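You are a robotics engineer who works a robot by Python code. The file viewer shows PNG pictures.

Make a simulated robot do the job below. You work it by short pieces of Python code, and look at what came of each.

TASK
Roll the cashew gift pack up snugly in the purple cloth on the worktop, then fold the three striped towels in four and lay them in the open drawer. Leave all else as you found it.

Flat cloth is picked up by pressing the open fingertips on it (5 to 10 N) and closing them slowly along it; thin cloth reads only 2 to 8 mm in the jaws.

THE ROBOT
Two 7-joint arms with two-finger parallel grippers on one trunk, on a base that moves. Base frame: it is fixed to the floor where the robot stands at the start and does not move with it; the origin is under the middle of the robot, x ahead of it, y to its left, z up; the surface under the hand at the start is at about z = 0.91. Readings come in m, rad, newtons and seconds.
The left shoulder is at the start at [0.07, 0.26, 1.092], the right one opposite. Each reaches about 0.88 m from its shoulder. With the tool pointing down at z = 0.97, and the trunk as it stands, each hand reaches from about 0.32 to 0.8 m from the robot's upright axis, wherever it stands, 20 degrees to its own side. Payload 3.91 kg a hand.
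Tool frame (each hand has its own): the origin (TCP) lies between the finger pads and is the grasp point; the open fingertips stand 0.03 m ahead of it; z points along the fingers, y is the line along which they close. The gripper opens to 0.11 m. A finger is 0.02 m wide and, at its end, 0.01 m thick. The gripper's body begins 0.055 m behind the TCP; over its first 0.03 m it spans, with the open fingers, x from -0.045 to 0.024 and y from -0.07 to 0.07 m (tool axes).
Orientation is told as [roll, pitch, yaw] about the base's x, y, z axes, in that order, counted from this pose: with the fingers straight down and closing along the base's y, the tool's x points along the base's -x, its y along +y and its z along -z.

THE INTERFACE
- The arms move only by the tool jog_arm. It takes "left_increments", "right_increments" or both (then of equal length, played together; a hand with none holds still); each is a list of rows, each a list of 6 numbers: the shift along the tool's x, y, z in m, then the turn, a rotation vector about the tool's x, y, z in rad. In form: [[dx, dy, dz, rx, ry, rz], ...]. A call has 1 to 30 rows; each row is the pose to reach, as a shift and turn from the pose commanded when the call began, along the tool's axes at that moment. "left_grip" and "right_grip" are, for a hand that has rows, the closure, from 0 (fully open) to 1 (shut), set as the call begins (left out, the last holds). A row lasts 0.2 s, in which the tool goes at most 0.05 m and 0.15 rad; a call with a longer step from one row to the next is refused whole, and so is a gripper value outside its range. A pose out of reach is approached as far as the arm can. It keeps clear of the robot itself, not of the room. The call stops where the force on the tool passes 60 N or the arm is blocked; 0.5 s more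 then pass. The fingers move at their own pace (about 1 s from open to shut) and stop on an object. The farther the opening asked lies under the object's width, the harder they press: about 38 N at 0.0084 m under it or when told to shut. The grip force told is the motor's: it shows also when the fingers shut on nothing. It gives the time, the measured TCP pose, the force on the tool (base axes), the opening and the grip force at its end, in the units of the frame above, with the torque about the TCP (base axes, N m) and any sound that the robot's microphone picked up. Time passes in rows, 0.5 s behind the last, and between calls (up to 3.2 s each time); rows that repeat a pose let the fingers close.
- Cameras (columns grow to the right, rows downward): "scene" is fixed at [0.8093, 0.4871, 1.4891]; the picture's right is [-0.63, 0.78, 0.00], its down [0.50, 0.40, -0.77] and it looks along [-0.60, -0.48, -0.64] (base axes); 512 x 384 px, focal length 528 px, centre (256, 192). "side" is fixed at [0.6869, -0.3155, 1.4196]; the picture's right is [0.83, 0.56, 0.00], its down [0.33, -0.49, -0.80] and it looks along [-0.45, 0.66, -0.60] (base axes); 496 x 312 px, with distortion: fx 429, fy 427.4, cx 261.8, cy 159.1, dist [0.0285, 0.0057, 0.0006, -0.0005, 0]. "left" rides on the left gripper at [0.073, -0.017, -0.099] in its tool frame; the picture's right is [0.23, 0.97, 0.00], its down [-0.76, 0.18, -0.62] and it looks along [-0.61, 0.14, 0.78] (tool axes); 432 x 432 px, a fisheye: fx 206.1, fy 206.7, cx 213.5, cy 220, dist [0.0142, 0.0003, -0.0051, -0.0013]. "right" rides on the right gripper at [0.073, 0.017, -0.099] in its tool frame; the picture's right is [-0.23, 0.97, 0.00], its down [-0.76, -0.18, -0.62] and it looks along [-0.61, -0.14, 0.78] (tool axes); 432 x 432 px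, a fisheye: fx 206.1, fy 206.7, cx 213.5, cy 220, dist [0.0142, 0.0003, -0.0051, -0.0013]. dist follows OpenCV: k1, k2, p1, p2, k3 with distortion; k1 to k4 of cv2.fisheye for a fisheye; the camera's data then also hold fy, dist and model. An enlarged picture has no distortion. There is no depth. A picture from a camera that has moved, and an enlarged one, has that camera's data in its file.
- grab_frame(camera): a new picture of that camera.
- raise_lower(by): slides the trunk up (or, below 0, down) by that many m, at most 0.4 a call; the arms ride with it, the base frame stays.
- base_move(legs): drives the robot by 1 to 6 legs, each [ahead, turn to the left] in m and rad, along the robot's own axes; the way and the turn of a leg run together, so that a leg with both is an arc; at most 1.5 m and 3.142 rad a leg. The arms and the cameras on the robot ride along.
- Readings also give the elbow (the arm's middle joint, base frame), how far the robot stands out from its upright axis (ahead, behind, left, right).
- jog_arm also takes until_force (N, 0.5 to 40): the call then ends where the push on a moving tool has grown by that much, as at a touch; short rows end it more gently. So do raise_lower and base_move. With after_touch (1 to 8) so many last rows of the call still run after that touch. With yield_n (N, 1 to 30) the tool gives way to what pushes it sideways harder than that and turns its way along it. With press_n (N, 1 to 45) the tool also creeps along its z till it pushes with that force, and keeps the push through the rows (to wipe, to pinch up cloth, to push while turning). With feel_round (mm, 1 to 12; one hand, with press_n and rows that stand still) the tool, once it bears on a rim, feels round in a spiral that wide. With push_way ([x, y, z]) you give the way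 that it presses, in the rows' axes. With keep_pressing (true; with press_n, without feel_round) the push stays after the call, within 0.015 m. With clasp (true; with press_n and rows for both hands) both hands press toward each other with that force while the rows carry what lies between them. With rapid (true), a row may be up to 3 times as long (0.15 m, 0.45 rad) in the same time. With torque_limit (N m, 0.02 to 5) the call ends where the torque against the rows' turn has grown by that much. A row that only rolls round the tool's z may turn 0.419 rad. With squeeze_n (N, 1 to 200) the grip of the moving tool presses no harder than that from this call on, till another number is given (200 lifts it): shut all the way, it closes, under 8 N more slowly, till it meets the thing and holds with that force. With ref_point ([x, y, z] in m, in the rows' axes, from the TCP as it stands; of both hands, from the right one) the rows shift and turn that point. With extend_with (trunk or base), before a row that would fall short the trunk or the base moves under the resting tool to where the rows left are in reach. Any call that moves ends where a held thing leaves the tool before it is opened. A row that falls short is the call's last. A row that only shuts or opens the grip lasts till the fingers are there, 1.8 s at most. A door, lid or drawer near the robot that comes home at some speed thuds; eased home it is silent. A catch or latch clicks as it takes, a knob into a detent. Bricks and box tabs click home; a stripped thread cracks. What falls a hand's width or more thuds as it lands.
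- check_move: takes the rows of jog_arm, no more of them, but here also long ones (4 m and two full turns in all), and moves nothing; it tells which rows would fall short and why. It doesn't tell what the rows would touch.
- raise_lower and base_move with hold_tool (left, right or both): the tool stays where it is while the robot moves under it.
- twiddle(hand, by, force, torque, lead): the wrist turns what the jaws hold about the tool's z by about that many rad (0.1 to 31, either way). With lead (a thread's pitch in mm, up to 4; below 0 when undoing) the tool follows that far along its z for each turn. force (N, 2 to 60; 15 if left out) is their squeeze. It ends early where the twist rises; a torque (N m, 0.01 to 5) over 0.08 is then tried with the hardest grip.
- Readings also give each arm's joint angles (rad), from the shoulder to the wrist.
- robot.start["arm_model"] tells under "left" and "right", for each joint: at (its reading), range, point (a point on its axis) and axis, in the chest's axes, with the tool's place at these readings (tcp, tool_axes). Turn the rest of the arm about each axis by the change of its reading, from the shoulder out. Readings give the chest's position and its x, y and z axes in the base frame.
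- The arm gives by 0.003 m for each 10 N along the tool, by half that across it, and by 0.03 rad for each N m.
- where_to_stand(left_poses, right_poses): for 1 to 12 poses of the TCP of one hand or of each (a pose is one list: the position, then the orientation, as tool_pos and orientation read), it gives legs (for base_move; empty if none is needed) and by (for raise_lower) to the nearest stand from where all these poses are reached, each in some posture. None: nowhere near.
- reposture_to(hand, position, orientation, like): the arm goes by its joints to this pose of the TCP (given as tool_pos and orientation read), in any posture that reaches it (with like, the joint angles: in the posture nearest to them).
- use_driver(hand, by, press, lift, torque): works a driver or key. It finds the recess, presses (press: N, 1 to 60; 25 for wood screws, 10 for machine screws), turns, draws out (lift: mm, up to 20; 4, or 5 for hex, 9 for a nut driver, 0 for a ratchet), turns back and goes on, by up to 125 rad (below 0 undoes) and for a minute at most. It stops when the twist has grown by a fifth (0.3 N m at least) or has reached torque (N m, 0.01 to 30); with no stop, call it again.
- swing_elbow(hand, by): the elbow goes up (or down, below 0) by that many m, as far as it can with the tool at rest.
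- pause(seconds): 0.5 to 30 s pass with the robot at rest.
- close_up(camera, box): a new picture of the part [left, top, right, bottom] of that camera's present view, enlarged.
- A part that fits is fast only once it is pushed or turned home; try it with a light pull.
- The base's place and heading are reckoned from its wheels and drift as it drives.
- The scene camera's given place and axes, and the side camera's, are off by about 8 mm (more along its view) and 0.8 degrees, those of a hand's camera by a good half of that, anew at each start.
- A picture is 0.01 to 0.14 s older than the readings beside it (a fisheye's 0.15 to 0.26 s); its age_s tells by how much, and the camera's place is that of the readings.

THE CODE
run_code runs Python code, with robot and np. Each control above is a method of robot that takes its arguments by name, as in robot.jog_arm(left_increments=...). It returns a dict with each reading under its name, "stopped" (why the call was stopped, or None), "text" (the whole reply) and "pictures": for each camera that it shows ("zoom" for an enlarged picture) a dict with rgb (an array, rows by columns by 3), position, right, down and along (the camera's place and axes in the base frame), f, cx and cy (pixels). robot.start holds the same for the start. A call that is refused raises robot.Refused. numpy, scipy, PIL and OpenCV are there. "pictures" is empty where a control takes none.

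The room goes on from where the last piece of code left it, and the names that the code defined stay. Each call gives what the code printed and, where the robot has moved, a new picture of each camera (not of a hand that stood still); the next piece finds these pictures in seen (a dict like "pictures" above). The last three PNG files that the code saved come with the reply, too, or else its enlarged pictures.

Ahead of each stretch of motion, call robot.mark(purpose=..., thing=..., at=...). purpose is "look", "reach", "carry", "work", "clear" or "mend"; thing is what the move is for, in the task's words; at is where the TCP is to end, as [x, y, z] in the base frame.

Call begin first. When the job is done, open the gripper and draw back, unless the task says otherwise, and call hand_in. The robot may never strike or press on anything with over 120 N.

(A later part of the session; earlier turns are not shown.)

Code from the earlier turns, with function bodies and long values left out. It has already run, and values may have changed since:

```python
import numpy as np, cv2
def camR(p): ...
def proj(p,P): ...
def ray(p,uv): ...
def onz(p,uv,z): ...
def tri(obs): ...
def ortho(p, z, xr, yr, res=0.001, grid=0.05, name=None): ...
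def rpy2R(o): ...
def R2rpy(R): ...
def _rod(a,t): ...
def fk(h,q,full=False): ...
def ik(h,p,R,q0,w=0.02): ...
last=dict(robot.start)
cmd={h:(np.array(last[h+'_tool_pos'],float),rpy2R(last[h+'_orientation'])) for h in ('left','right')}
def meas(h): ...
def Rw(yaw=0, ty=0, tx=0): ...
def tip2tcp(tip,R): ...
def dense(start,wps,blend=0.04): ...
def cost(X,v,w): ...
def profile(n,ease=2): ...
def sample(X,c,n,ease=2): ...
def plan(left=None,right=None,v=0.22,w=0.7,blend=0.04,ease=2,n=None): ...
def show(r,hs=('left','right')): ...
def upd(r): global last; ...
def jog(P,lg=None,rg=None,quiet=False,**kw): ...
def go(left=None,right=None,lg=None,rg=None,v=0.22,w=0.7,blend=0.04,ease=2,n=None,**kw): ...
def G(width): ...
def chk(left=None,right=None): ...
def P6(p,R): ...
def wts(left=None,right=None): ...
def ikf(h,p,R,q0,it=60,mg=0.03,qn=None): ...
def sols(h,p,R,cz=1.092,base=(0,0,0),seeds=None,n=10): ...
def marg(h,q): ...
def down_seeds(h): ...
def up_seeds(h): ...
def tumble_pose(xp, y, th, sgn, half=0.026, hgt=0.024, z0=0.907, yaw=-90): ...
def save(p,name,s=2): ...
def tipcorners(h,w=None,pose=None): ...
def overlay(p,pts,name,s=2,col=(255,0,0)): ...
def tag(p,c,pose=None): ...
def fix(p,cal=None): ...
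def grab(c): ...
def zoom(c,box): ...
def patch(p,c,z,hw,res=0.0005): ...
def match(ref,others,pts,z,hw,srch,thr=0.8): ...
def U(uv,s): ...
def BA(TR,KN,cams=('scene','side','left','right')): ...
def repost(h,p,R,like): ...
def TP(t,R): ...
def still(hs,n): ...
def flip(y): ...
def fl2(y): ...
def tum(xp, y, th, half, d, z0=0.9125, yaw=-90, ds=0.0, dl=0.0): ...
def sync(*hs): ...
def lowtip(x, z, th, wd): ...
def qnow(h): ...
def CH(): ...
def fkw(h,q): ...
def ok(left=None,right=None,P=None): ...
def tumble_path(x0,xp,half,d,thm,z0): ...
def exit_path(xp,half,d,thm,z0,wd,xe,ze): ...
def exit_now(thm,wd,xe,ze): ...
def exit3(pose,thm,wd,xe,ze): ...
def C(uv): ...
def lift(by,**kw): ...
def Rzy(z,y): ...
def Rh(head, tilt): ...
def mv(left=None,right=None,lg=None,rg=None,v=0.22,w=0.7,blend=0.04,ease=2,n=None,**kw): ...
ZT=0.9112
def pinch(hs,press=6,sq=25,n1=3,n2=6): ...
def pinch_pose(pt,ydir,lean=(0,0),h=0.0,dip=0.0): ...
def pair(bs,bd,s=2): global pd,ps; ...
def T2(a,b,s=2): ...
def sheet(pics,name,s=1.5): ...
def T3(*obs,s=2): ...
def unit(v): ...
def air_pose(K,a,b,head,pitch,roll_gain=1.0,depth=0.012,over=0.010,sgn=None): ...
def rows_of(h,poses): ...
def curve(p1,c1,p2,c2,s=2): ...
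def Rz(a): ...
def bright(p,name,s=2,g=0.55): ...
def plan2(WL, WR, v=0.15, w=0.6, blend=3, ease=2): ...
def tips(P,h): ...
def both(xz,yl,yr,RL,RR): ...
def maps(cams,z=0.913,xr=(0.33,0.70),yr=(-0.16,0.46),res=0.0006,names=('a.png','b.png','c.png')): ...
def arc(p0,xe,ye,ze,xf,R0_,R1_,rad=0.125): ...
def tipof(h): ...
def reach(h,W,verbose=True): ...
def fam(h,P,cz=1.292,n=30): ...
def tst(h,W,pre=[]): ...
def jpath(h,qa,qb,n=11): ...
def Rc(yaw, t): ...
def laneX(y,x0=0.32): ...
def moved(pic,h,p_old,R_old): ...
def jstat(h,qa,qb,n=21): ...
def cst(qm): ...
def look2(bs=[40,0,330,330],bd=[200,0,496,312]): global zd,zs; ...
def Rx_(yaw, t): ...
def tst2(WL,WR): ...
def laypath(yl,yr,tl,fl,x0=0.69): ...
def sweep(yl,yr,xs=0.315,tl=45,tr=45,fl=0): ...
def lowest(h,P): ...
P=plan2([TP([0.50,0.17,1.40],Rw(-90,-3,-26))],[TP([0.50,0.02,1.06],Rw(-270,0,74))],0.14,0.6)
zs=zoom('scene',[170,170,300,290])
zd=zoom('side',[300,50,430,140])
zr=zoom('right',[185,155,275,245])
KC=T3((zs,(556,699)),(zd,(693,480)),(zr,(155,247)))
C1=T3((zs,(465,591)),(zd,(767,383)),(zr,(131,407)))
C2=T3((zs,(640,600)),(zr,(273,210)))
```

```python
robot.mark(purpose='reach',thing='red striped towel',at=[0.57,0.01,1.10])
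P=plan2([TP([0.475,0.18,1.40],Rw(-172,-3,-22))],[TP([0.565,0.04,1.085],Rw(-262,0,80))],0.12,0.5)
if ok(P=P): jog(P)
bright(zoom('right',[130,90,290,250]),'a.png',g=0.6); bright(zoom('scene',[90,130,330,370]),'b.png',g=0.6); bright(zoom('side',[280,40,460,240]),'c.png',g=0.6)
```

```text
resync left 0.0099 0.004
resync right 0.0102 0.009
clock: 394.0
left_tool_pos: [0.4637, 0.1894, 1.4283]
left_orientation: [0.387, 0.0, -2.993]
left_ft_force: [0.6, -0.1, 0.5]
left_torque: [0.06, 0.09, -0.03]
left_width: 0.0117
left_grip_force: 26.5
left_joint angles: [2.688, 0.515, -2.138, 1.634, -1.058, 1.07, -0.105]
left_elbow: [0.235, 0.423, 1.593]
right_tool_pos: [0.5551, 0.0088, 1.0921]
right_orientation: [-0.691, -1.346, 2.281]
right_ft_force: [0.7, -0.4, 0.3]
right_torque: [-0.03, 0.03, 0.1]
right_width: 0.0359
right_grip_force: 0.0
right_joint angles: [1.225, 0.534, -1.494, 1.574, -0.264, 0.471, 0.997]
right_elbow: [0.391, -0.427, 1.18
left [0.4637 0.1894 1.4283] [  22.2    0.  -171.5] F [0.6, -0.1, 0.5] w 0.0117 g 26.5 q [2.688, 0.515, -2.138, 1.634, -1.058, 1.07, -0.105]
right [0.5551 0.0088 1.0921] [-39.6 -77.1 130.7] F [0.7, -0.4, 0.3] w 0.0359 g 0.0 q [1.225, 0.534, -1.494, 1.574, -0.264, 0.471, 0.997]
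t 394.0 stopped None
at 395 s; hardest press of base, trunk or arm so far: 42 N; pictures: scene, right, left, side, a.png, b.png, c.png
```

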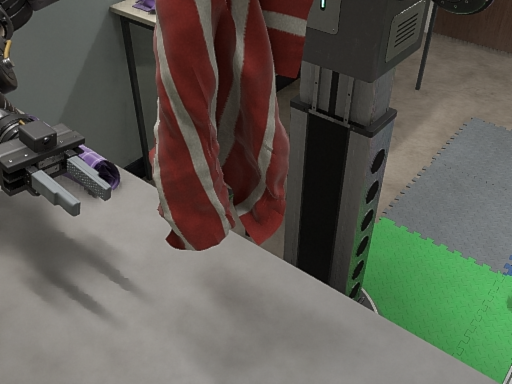

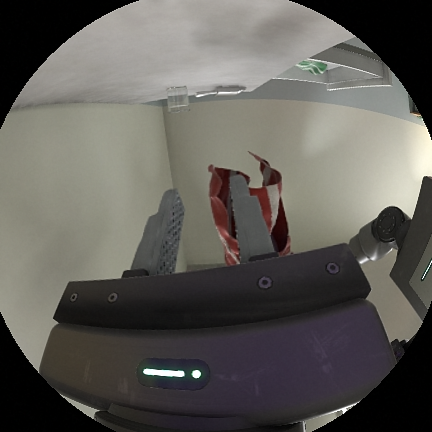

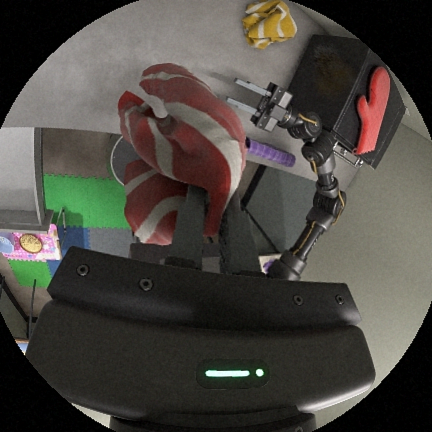

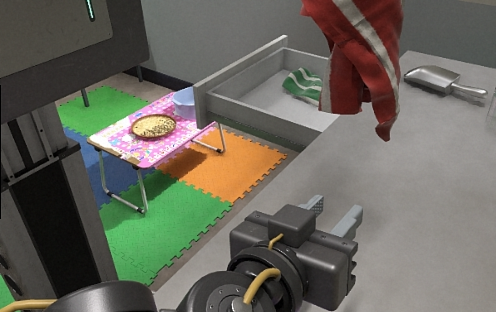

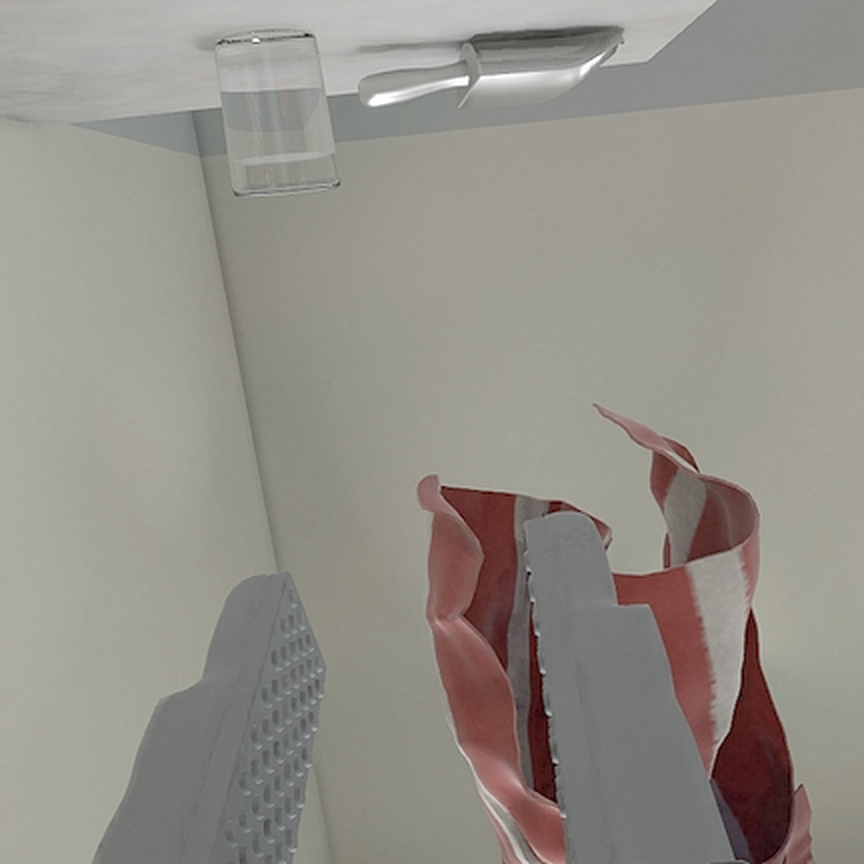

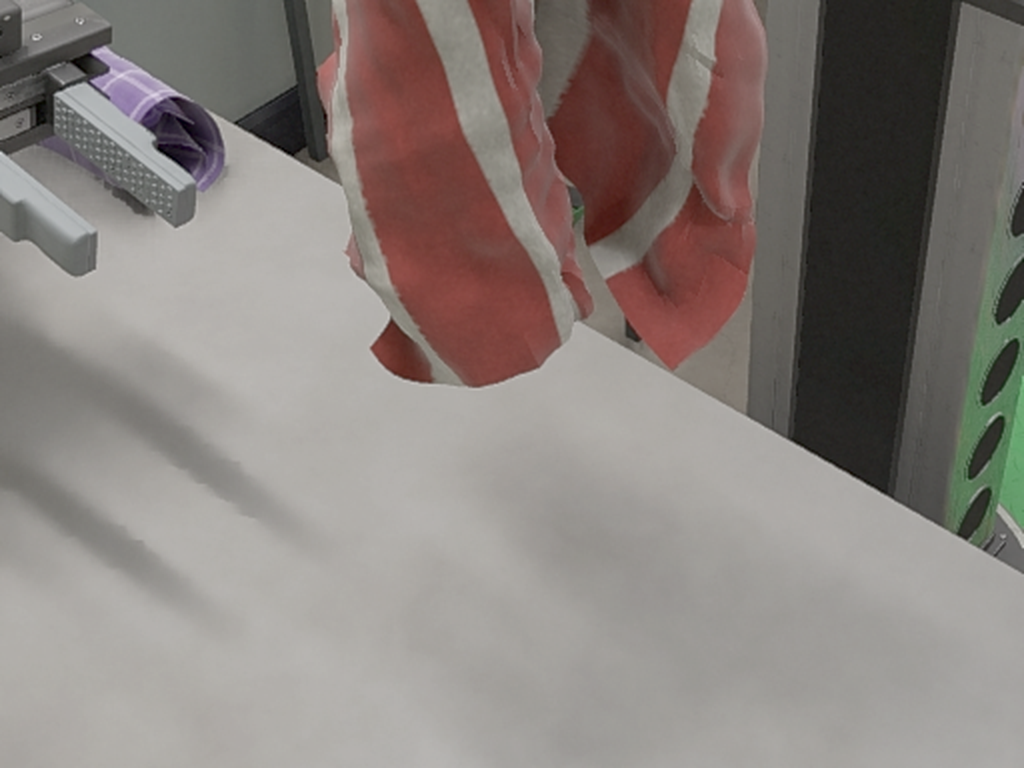

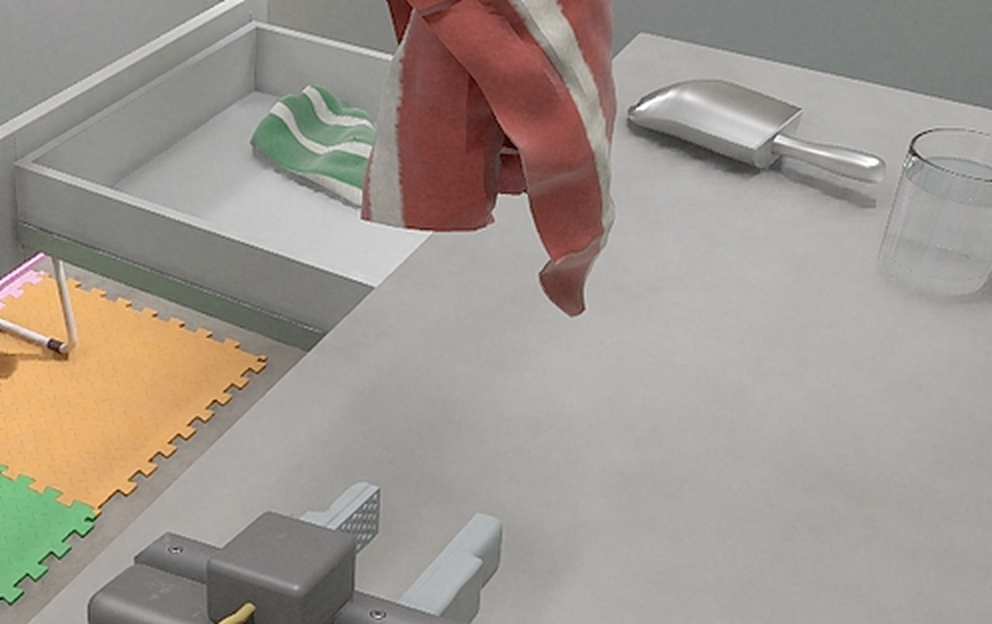

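```python
print(last['text'])
ps=grab('scene'); pd=grab('side')
save(ps,'a.png',2); save(pd,'b.png',2)
import inspect
```

```text
clock: 394.0
left_tool_pos: [0.4637, 0.1894, 1.4283]
left_orientation: [0.387, 0.0, -2.993]
left_ft_force: [0.6, -0.1, 0.5]
left_torque: [0.06, 0.09, -0.03]
left_width: 0.0117
left_grip_force: 26.5
left_joint angles: [2.688, 0.515, -2.138, 1.634, -1.058, 1.07, -0.105]
left_elbow: [0.235, 0.423, 1.593]
right_tool_pos: [0.5551, 0.0088, 1.0921]
right_orientation: [-0.691, -1.346, 2.281]
right_ft_force: [0.7, -0.4, 0.3]
right_torque: [-0.03, 0.03, 0.1]
right_width: 0.0359
right_grip_force: 0.0
right_joint angles: [1.225, 0.534, -1.494, 1.574, -0.264, 0.471, 0.997]
right_elbow: [0.391, -0.427, 1.18]
left joints allow a turn about the tool's z of: [3.142, -3.142]
right joints allow a turn about the tool's z of: [2.443, -4.538]
the right forearm leant on something, up to 27 N
trunk travel left (down, up): [-0.802, 0.138]
robot x, y, heading: [-0.0026, 0.0003, -0.003]
stands out: [0.62, 0.28, 0.5, 0.5]
chest position: [-0.0092, -0.0014, 1.293]
chest axes: [[1.0, -0.0012, 0.0076], [0.0012, 1.0, 0.0012], [-0.0076, -0.0012, 1.0]]
hardest press of base, trunk or arm so far: 42 N
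at 396 s; hardest press of base, trunk or arm so far: 42 N; pictures: a.png, b.png
```

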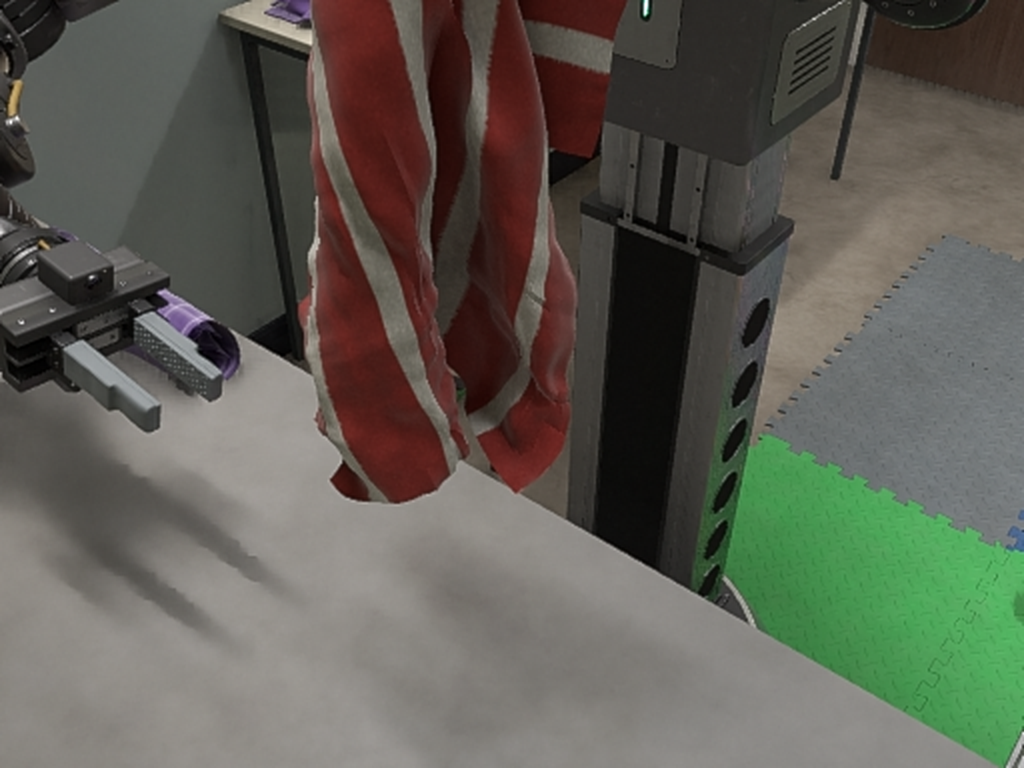

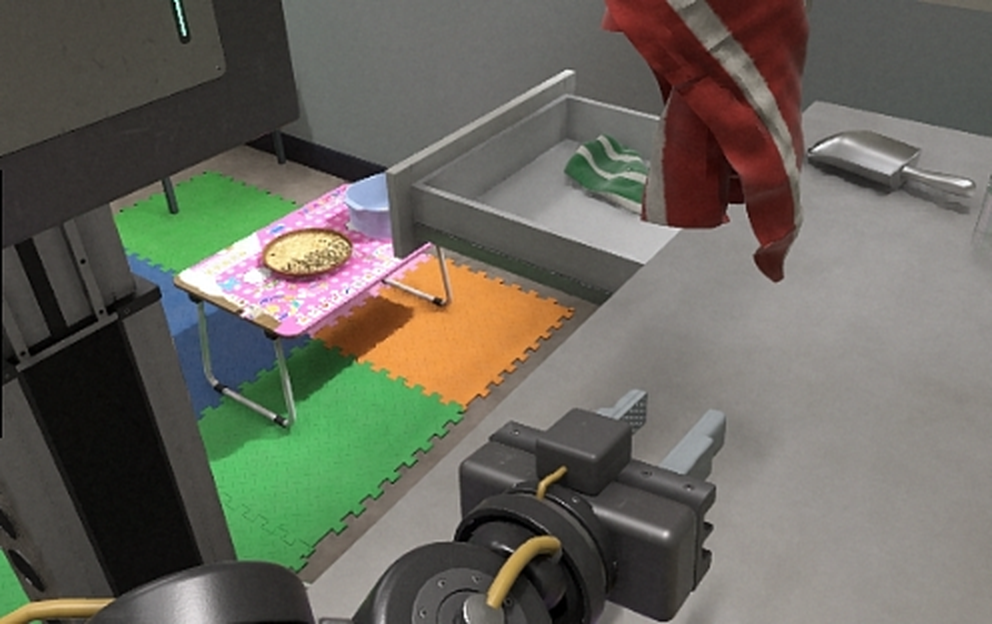

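```python
print(cmd)
print(tipof('left'),tipof('right'))
```

```text
{'left': (array([0.4637, 0.1894, 1.4283]), array([[ 0.989 ,  0.1371,  0.0559],
       [ 0.148 , -0.9158, -0.3733],
       [ 0.    ,  0.3774, -0.926 ]])), 'right': (array([0.5551, 0.0088, 1.0921]), array([[ 0.1453, -0.9894, -0.0066],
       [-0.169 , -0.0314,  0.9851],
       [-0.9748, -0.1421, -0.1718]]))}
[0.4654 0.1782 1.4005] [0.5549 0.0384 1.0869]
at 396 s; hardest press of base, trunk or arm so far: 42 N; pictures: none, as the robot has not moved
```

```python
robot.mark(purpose='mend',thing='right forearm off the oven',at=[0.48,0.01,1.10])
pl,Rl=cmd['left']; pr,Rr=cmd['right']
r=mv(left=[(pl+[-0.06,0,0.0],Rl)],right=[(pr+[-0.075,0,0.005],Rr)],v=0.1)
print(r['text'])
```

```text
resync left 0.0111 0.006
resync right 0.0104 0.007
clock: 398.0
left_tool_pos: [0.414, 0.1911, 1.4245]
left_orientation: [0.384, -0.005, -2.992]
left_ft_force: [0.6, 0.2, 0.5]
left_torque: [0.02, 0.09, -0.03]
left_width: 0.0117
left_grip_force: 26.3
left_joint angles: [2.742, 0.627, -2.009, 1.845, -1.075, 1.035, 0.061]
left_elbow: [0.208, 0.459, 1.586]
right_tool_pos: [0.4903, 0.0102, 1.0954]
right_orientation: [-0.675, -1.347, 2.26]
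right_ft_force: [0.8, -0.5, 0.5]
right_torque: [-0.05, 0.03, 0.1]
right_width: 0.0359
right_grip_force: 0.1
right_joint angles: [1.182, 0.632, -1.496, 1.876, -0.234, 0.264, 1.014]
right_elbow: [0.37, -0.459, 1.172
left [0.414  0.1911 1.4245] [  22.    -0.3 -171.4] F [0.6, 0.2, 0.5] w 0.0117 g 26.3 q [2.742, 0.627, -2.009, 1.845, -1.075, 1.035, 0.061]
right [0.4903 0.0102 1.0954] [-38.7 -77.2 129.5] F [0.8, -0.5, 0.5] w 0.0359 g 0.1 q [1.182, 0.632, -1.496, 1.876, -0.234, 0.264, 1.014]
t 398.0 stopped None
clock: 398.0
left_tool_pos: [0.414, 0.1911, 1.4245]
left_orientation: [0.384, -0.005, -2.992]
left_ft_force: [0.6, 0.2, 0.5]
left_torque: [0.02, 0.09, -0.03]
left_width: 0.0117
left_grip_force: 26.3
left_joint angles: [2.742, 0.627, -2.009, 1.845, -1.075, 1.035, 0.061]
left_elbow: [0.208, 0.459, 1.586]
right_tool_pos: [0.4903, 0.0102, 1.0954]
right_orientation: [-0.675, -1.347, 2.26]
right_ft_force: [0.8, -0.5, 0.5]
right_torque: [-0.05, 0.03, 0.1]
right_width: 0.0359
right_grip_force: 0.1
right_joint angles: [1.182, 0.632, -1.496, 1.876, -0.234, 0.264, 1.014]
right_elbow: [0.37, -0.459, 1.172]
left joints allow a turn about the tool's z of: [3.142, -2.967]
right joints allow a turn about the tool's z of: [2.094, -4.189]
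the right forearm leant on something, up to 27 N
trunk travel left (down, up): [-0.802, 0.138]
robot x, y, heading: [-0.0024, 0.0003, -0.002]
stands out: [0.55, 0.28, 0.54, 0.52]
chest position: [0.0002, 0.0001, 1.293]
chest axes: [[1.0, -0.0001, -0.0001], [0.0001, 1.0, -0.0001], [0.0001, 0.0001, 1.0]]
hardest press of base, trunk or arm so far: 42 N
at 398 s; hardest press of base, trunk or arm so far: 42 N; pictures: scene, right, left, side
```

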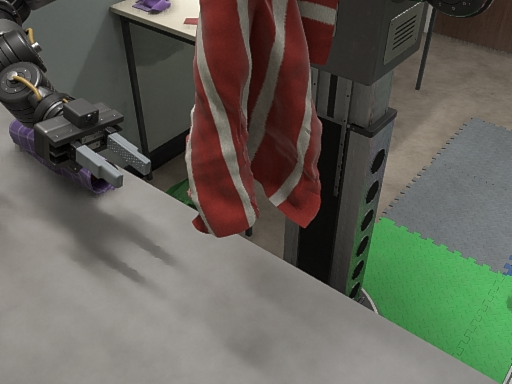

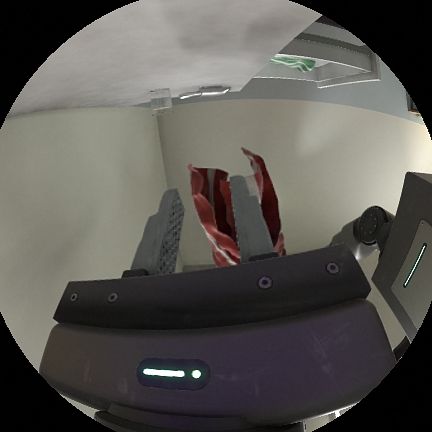

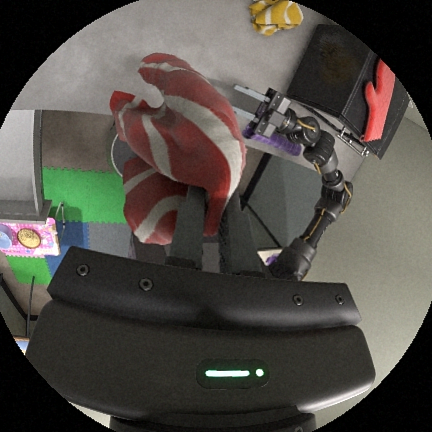

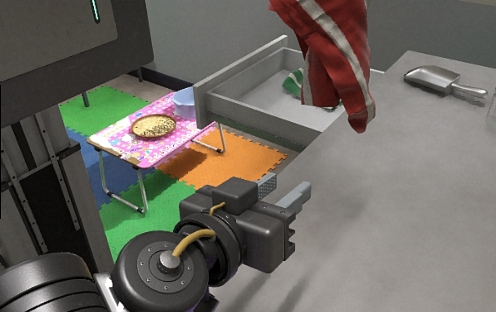

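```python
po=zoom('left',[240,0,432,192]); save(po,'a.png',2)
pR=zoom('right',[160,120,300,260]); bright(pR,'b.png',g=0.6)
pD=zoom('side',[260,0,420,160]); bright(pD,'c.png',g=0.6)
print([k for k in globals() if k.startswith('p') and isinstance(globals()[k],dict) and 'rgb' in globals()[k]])
```

```text
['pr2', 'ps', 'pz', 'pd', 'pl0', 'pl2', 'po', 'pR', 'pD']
at 401 s; hardest press of base, trunk or arm so far: 42 N; pictures: a.png, b.png, c.png
```

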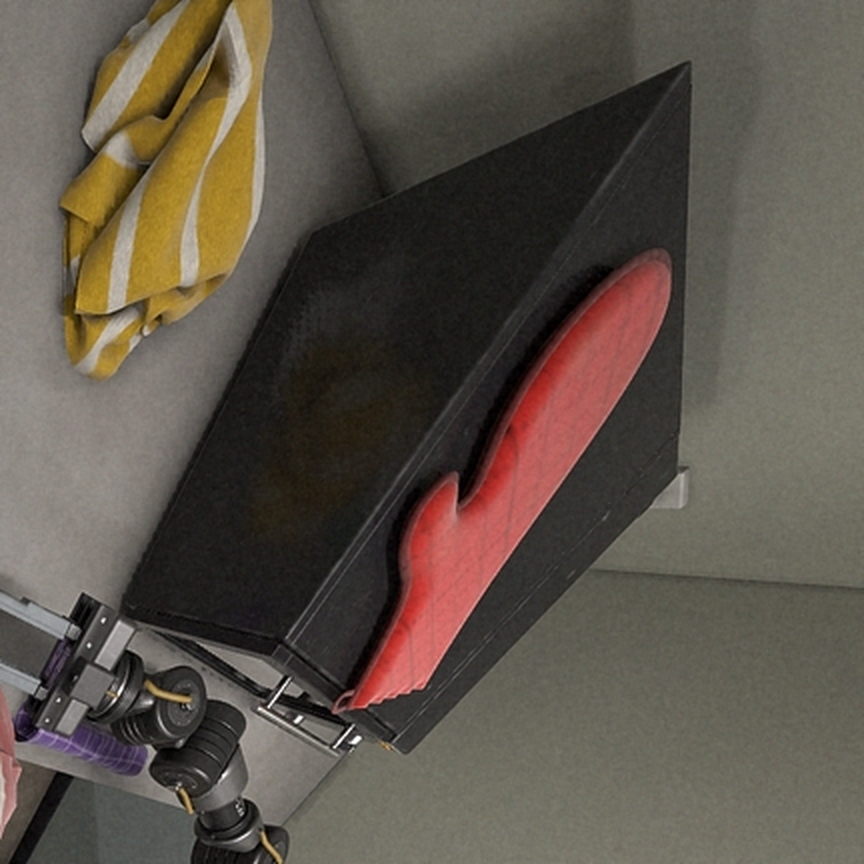

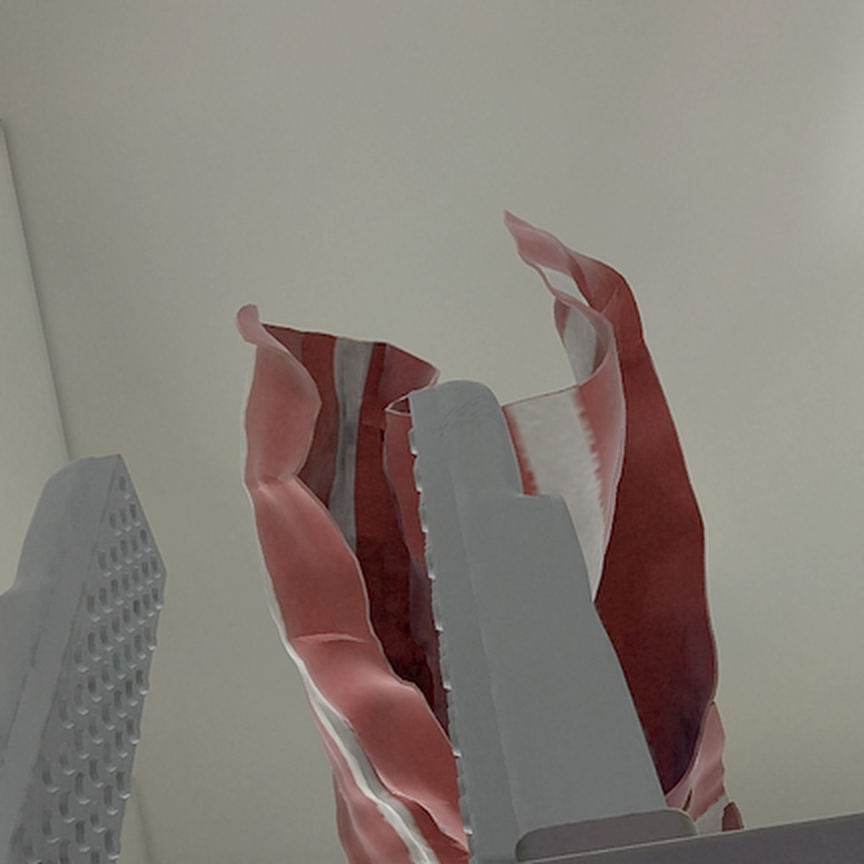

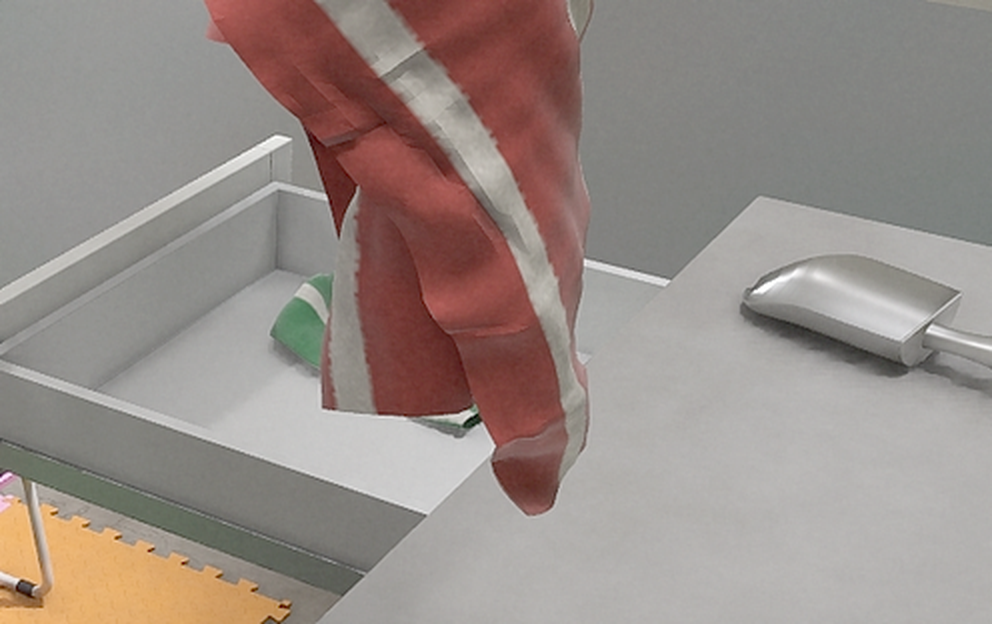

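```python
print(onz(po,U((280,652),2),1.16), onz(po,U((122,607),2),ZT), onz(po,U((690,63),2),1.16), onz(po,U((310,233),2),ZT))
pS=zoom('scene',[170,150,290,270]); bright(pS,'a.png',g=0.6)
pD2=zoom('side',[325,75,395,145]); bright(pD2,'b.png',g=0.6)
pR2=zoom('right',[175,145,235,205]); bright(pR2,'c.png',g=0.6)
```

```text
[ 0.5732 -0.2553  1.16  ] [ 0.5756 -0.2498  0.9112] [ 0.8945 -0.248   1.16  ] [ 0.8962 -0.2502  0.9112]
at 401 s; hardest press of base, trunk or arm so far: 42 N; pictures: a.png, b.png, c.png
```

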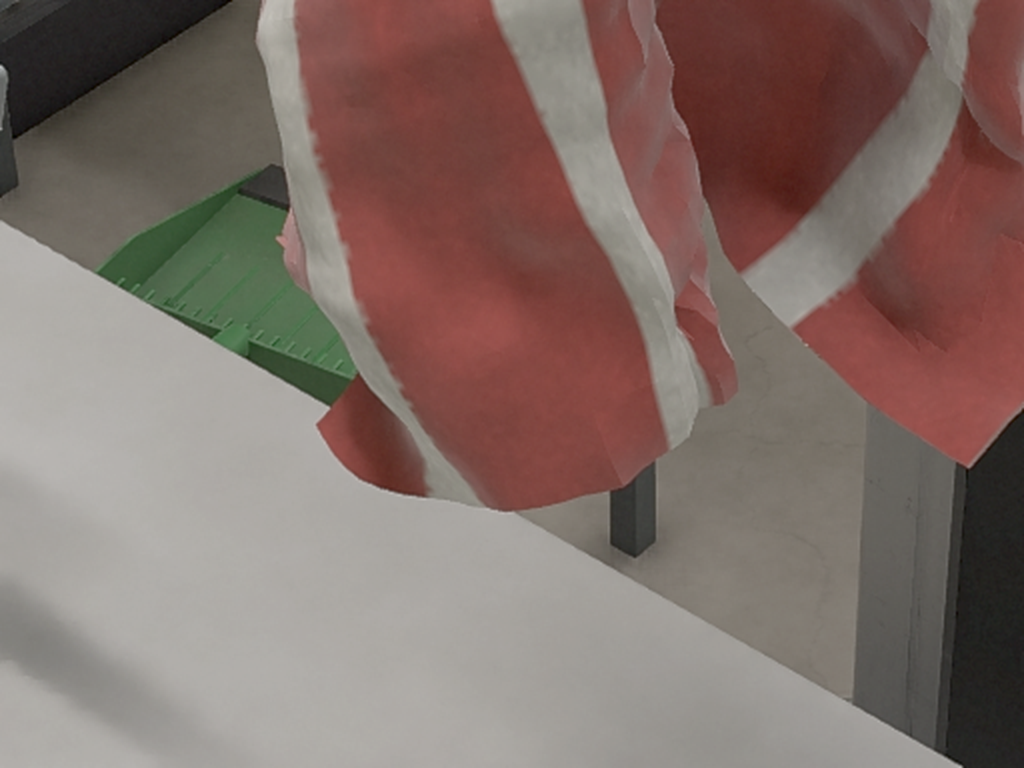

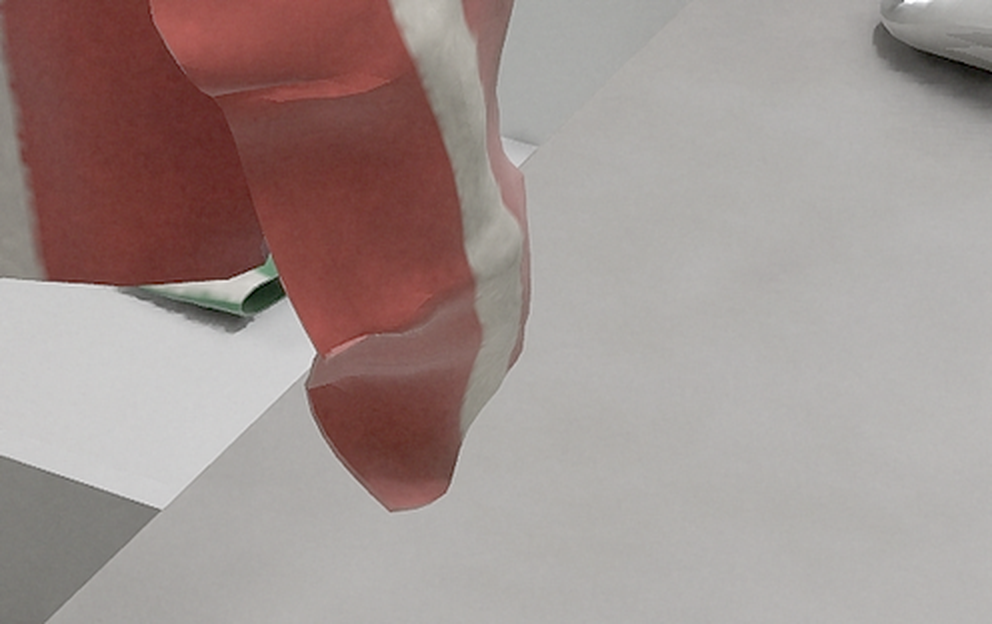

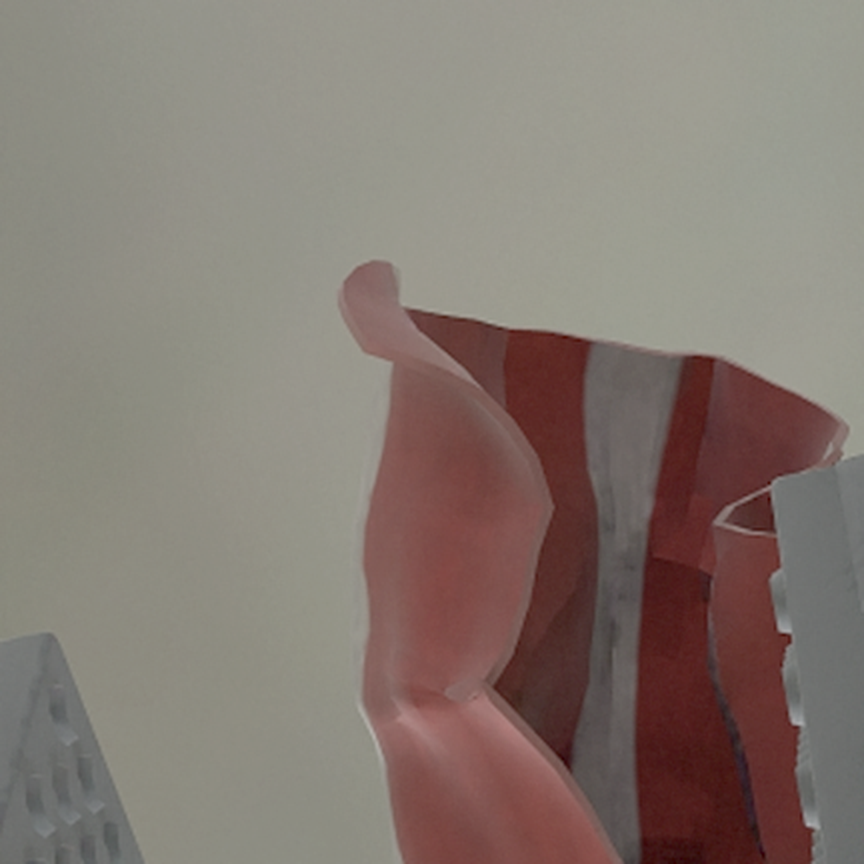

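```python
C=T3((pS,(317,426)),(pD2,(392,511)),(pR2,(365,352)))
T3((pS,(317,426)),(pD2,(392,511))); T3((pD2,(392,511)),(pR2,(365,352))); T3((pS,(317,426)),(pR2,(365,352)))
a1=T3((pD2,(307,385)),(pR2,(551,508)))
a2=T3((pD2,(327,357)),(pR2,(485,685)))
b1=T3((pS,(430,497)),(pD2,(461,440)))
curve(pD2,[(392,511),(420,506),(447,491),(461,440)],pS,[(317,426),(335,455),(360,480),(390,491),(430,497),(480,506)])
curve(pD2,[(392,511),(360,470),(330,430),(307,385)],pR2,[(365,352),(420,365),(470,385),(520,440),(551,508),(540,550)])
print(tipof('right'),cmd['right'][1])
```

```text
[0.5036 0.1682 1.1016] [0.0003 0.     0.0003]
[0.5037 0.1682 1.1015] [0.0002 0.0002]
[0.5035 0.1681 1.1017] [0.0001 0.0001]
[0.5036 0.1681 1.1015] [0.0003 0.0003]
[0.4871 0.168  1.1184] [0. 0.]
[0.4946 0.156  1.1316] [0.0001 0.0001]
[0.5035 0.1949 1.1004] [0.0006 0.0006]
(392, 511) [423. 496.] [0.4968 0.1861 1.0897] 0.0
(420, 506) [394. 492.] [0.502  0.1842 1.0936] 0.0
(447, 491) [377. 486.] [0.506  0.1841 1.0978] 0.0
(461, 440) [445. 500.] [0.5024 0.1969 1.0995] 0.0
(392, 511) [365. 352.] [0.5035 0.1681 1.1017] 0.0001
(360, 470) [443. 374.] [0.4964 0.1707 1.1051] 0.0001
(330, 430) [505. 424.] [0.4909 0.1705 1.1104] 0.0
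(307, 385) [549. 516.] [0.4874 0.1672 1.1189] 0.0
[0.4902 0.0397 1.0902] [[ 0.1411 -0.99   -0.0018]
 [-0.1713 -0.0262  0.9849]
 [-0.9751 -0.1387 -0.1733]]
at 401 s; hardest press of base, trunk or arm so far: 42 N; pictures: none, as the robot has not moved
```

```python
tip,R=air_pose(C,a1,b1,90,10,0.35,sgn=-1)
print(tip,R)
tip=np.array([0.4975,0.190,1.1075])
for P_ in (C,a1,a2,b1): print((R.T@(P_-tip)).round(4))
robot.mark(purpose='reach',thing='red towel corner',at=list(TP(tip,R)[0]))
r=mv(right=[TP(tip-0.06*R[:,2],R),TP(tip,R)],v=0.12,blend=0.02)
pR=zoom('right',[150,130,280,260]); bright(pR,'a.png',g=0.6)
pD=zoom('side',[300,50,420,170]); bright(pD,'b.png',g=0.6)
```

```text
misalign 29.0
[0.4952 0.1899 1.1079] [[ 0.2613 -0.9653  0.    ]
 [-0.1676 -0.0454  0.9848]
 [-0.9506 -0.2573 -0.1736]]
[ 0.0109 -0.0034 -0.0205]
[-0.0094  0.0082 -0.0236]
[-0.0179 -0.0019 -0.0376]
[ 0.0075 -0.0042  0.006 ]
right [0.4973 0.1606 1.113 ] [-56.1 -72.  147.3] F [0.6, -0.1, 0.3] w 0.0359 g 0.1 q [1.227, 0.258, -1.501, 1.677, -0.232, 0.091, 0.951]
t 403.6 stopped None
at 404 s; hardest press of base, trunk or arm so far: 42 N; pictures: scene, right, side, a.png, b.png
```

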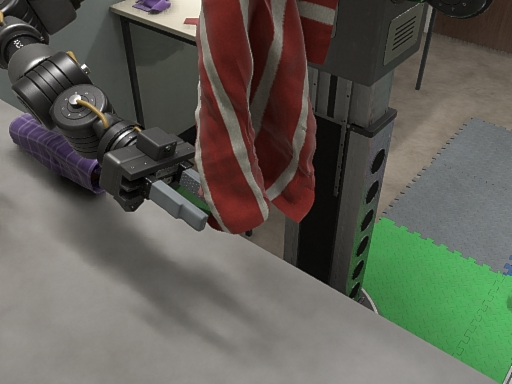

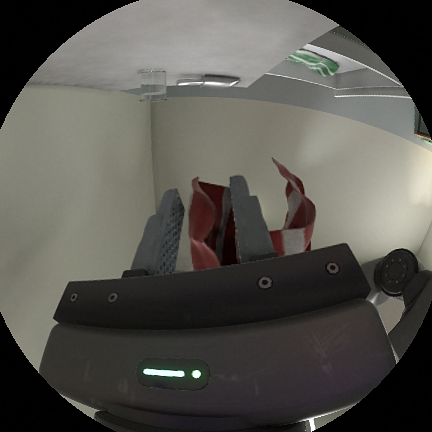

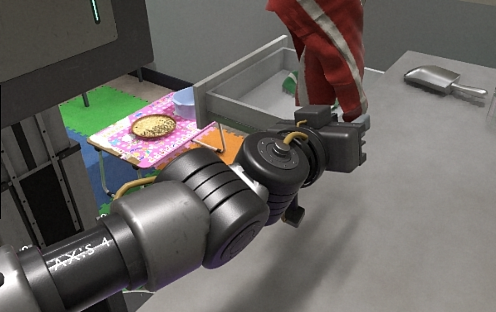

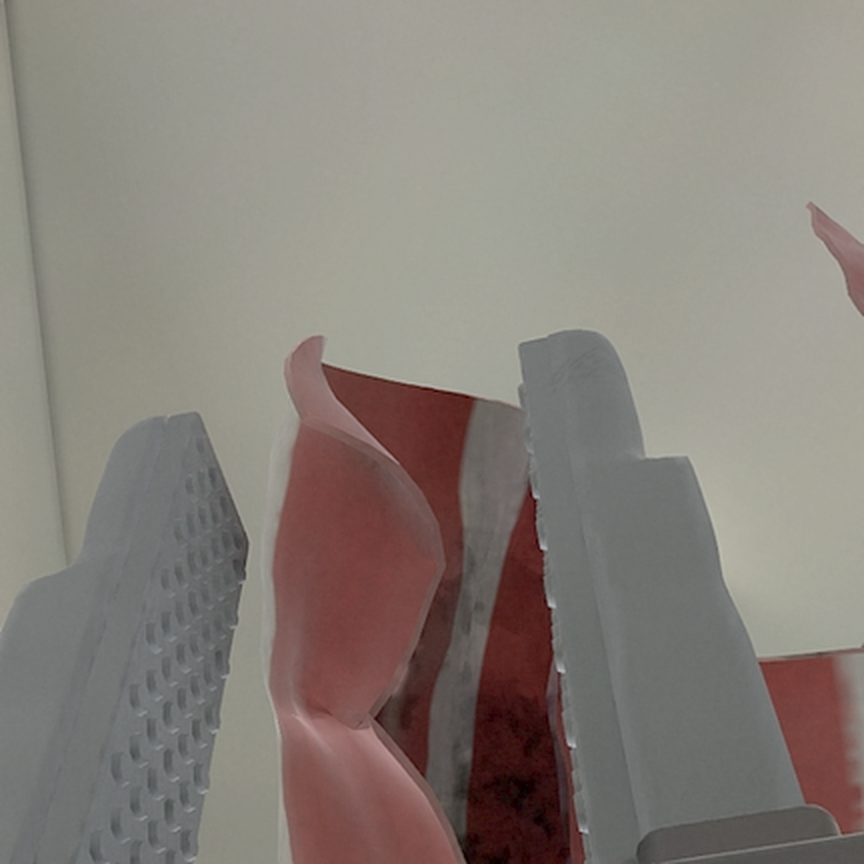

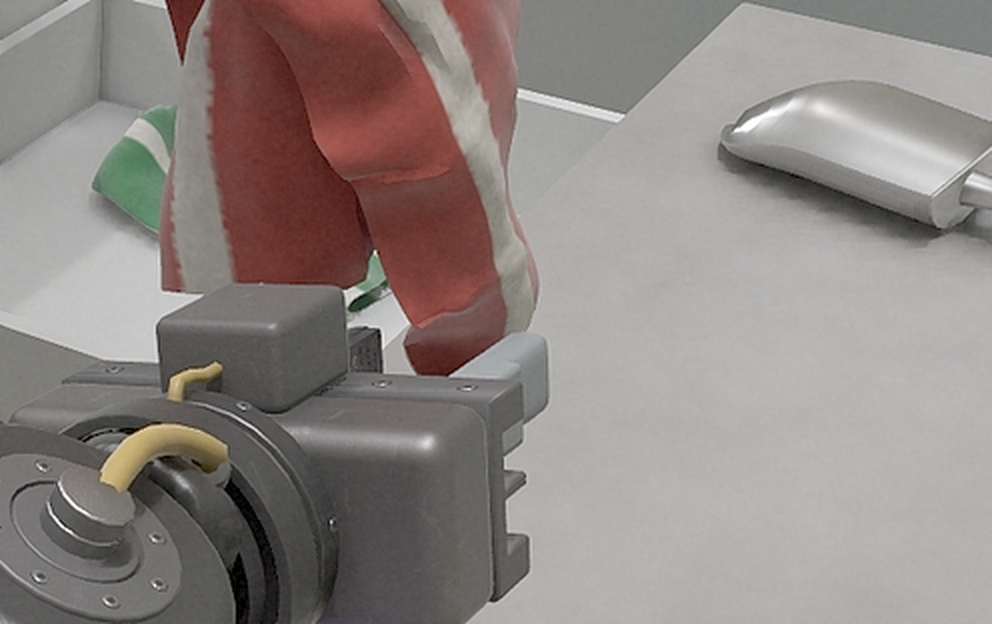

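```python
robot.mark(purpose='reach',thing='red towel corner',at=list(cmd['right'][0]))
r=jog(still(['right'],3),rg=1.0,squeeze_n=30)
WL=[TP([0.425,0.25,1.37],Rw(-165,0,-25)),TP([0.44,0.31,1.30],Rw(-150,0,-32))]
WR=[TP([0.49,0.12,1.19],Rw(-270,0,65)),TP([0.485,0.06,1.31],Rw(-270,0,45))]
P=plan2(WL,WR,v=0.16,w=0.7); print(ok(P=P),len(P['left']))
```

```text
right [0.4971 0.1608 1.113 ] [-56.  -72.  147.1] F [0.8, -0.4, 0.3] w 0.0019 g 37.8 q [1.227, 0.257, -1.499, 1.677, -0.234, 0.089, 0.951]
t 405.9 stopped None
True 10
at 406 s; hardest press of base, trunk or arm so far: 42 N; pictures: scene, right, side
```

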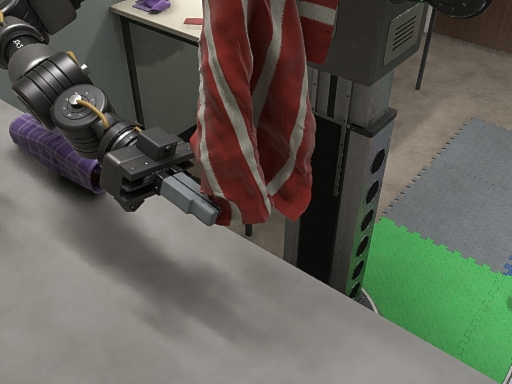

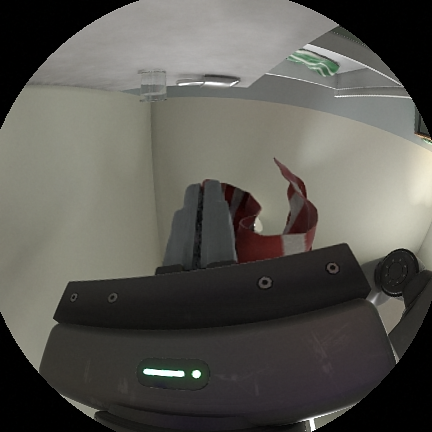

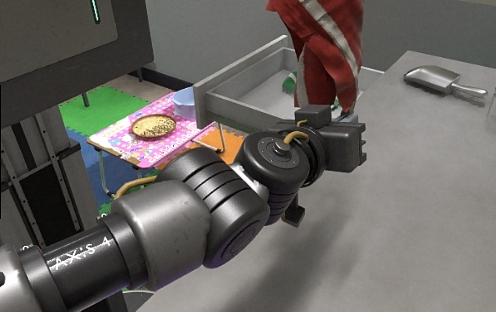

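```python
WL=[TP([0.425,0.25,1.37],Rw(-165,0,-25)),TP([0.44,0.30,1.30],Rw(-150,0,-32))]
WR=[TP([0.49,0.13,1.20],Rw(-270,0,65)),TP([0.485,0.07,1.35],Rw(-270,0,42))]
P=plan2(WL,WR,v=0.16,w=0.7)
assert ok(P=P)
robot.mark(purpose='work',thing='red towel',at=list(WR[-1][0]))
r=jog(P)
look2()
```

```text
left [0.4397 0.3155 1.3262] [  28.4  -15.4 -154.1] F [0.5, -0.6, 1.2] w 0.0116 g 26.0 q [2.573, 0.979, -2.093, 1.866, -1.196, 0.948, 0.052]
right [0.4848 0.0504 1.3729] [ -0.1 -42.   89.9] F [0.4, -0.2, 0.0] w 0.0019 g 37.9 q [2.089, 0.293, -1.395, 1.618, -1.03, 0.552, 1.742]
t 409.5 stopped None
at 410 s; hardest press of base, trunk or arm so far: 42 N; pictures: scene, right, left, side, a.png, b.png
```

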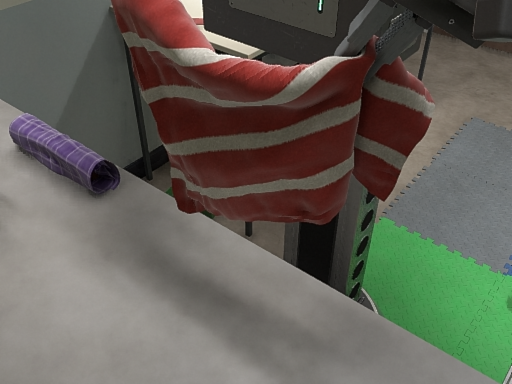

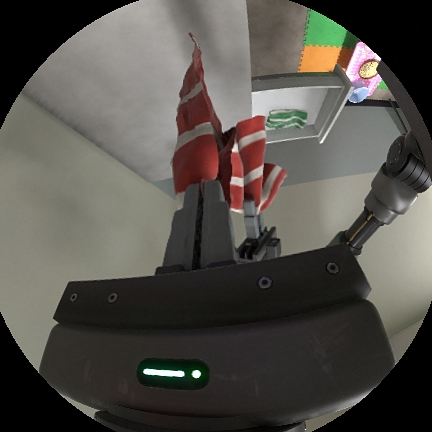

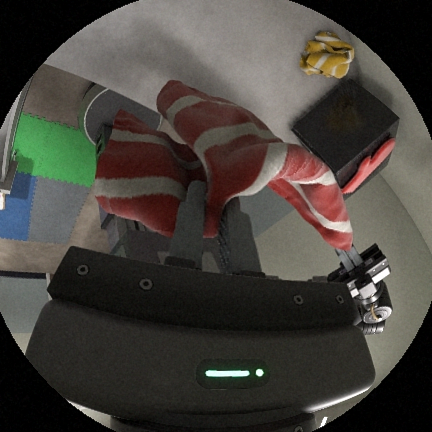

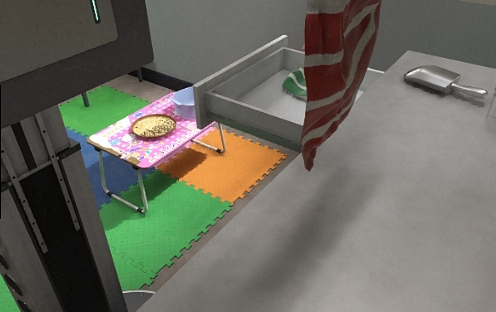

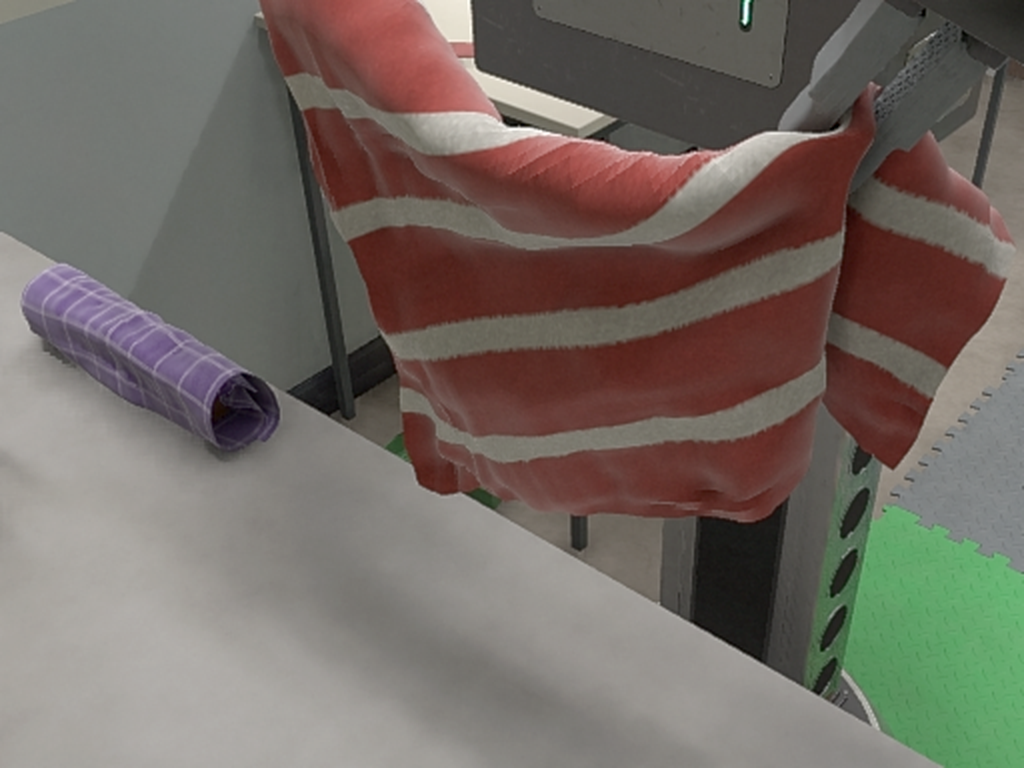

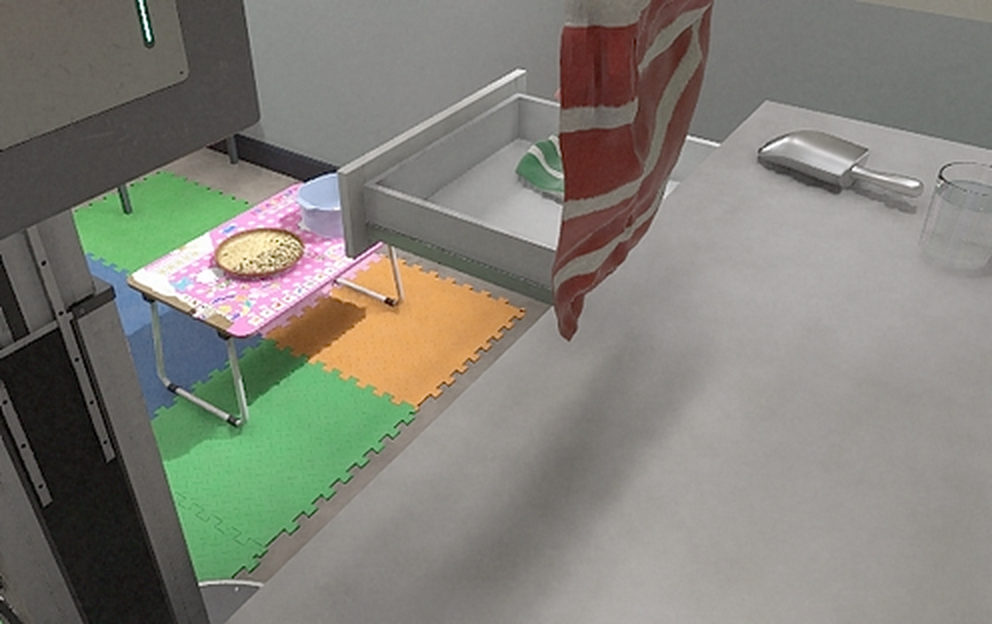

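```python
WL=[TP([0.44,0.315,1.315],Rw(-150,0,-32)),TP([0.45,0.37,1.27],Rw(-125,0,-48)),TP([0.47,0.30,1.11],Rw(-90,0,-72))]
WR=[TP([0.485,0.07,1.36],Rw(-270,0,42)),TP([0.485,0.05,1.41],Rw(-270,0,34)),TP([0.485,0.03,1.445],Rw(-270,0,26))]
P=plan2(WL,WR,v=0.16,w=0.7)
P={h:[cmd[h]]*2+P[h] for h in P}
assert ok(P=P)
robot.mark(purpose='reach',thing='red towel, second corner',at=list(WL[-1][0]))
r=jog(P,lg=G(0.04))
look2()
```

```text
left [0.4702 0.3282 1.12  ] [ -0.1 -72.2 -90.1] F [1.4, -0.2, 2.7] w 0.0396 g 0.1 q [1.691, 1.279, -1.995, 1.77, -0.335, 0.995, 0.997]
right [0.4852 0.017  1.4724] [  0.3 -26.   90. ] F [0.0, -0.1, -0.3] w 0.0019 g 38.1 q [2.52, 0.065, -1.822, 1.143, -1.225, 1.124, 1.403]
t 414.9 stopped None
at 415 s; hardest press of base, trunk or arm so far: 42 N; pictures: scene, right, left, side, a.png, b.png
```

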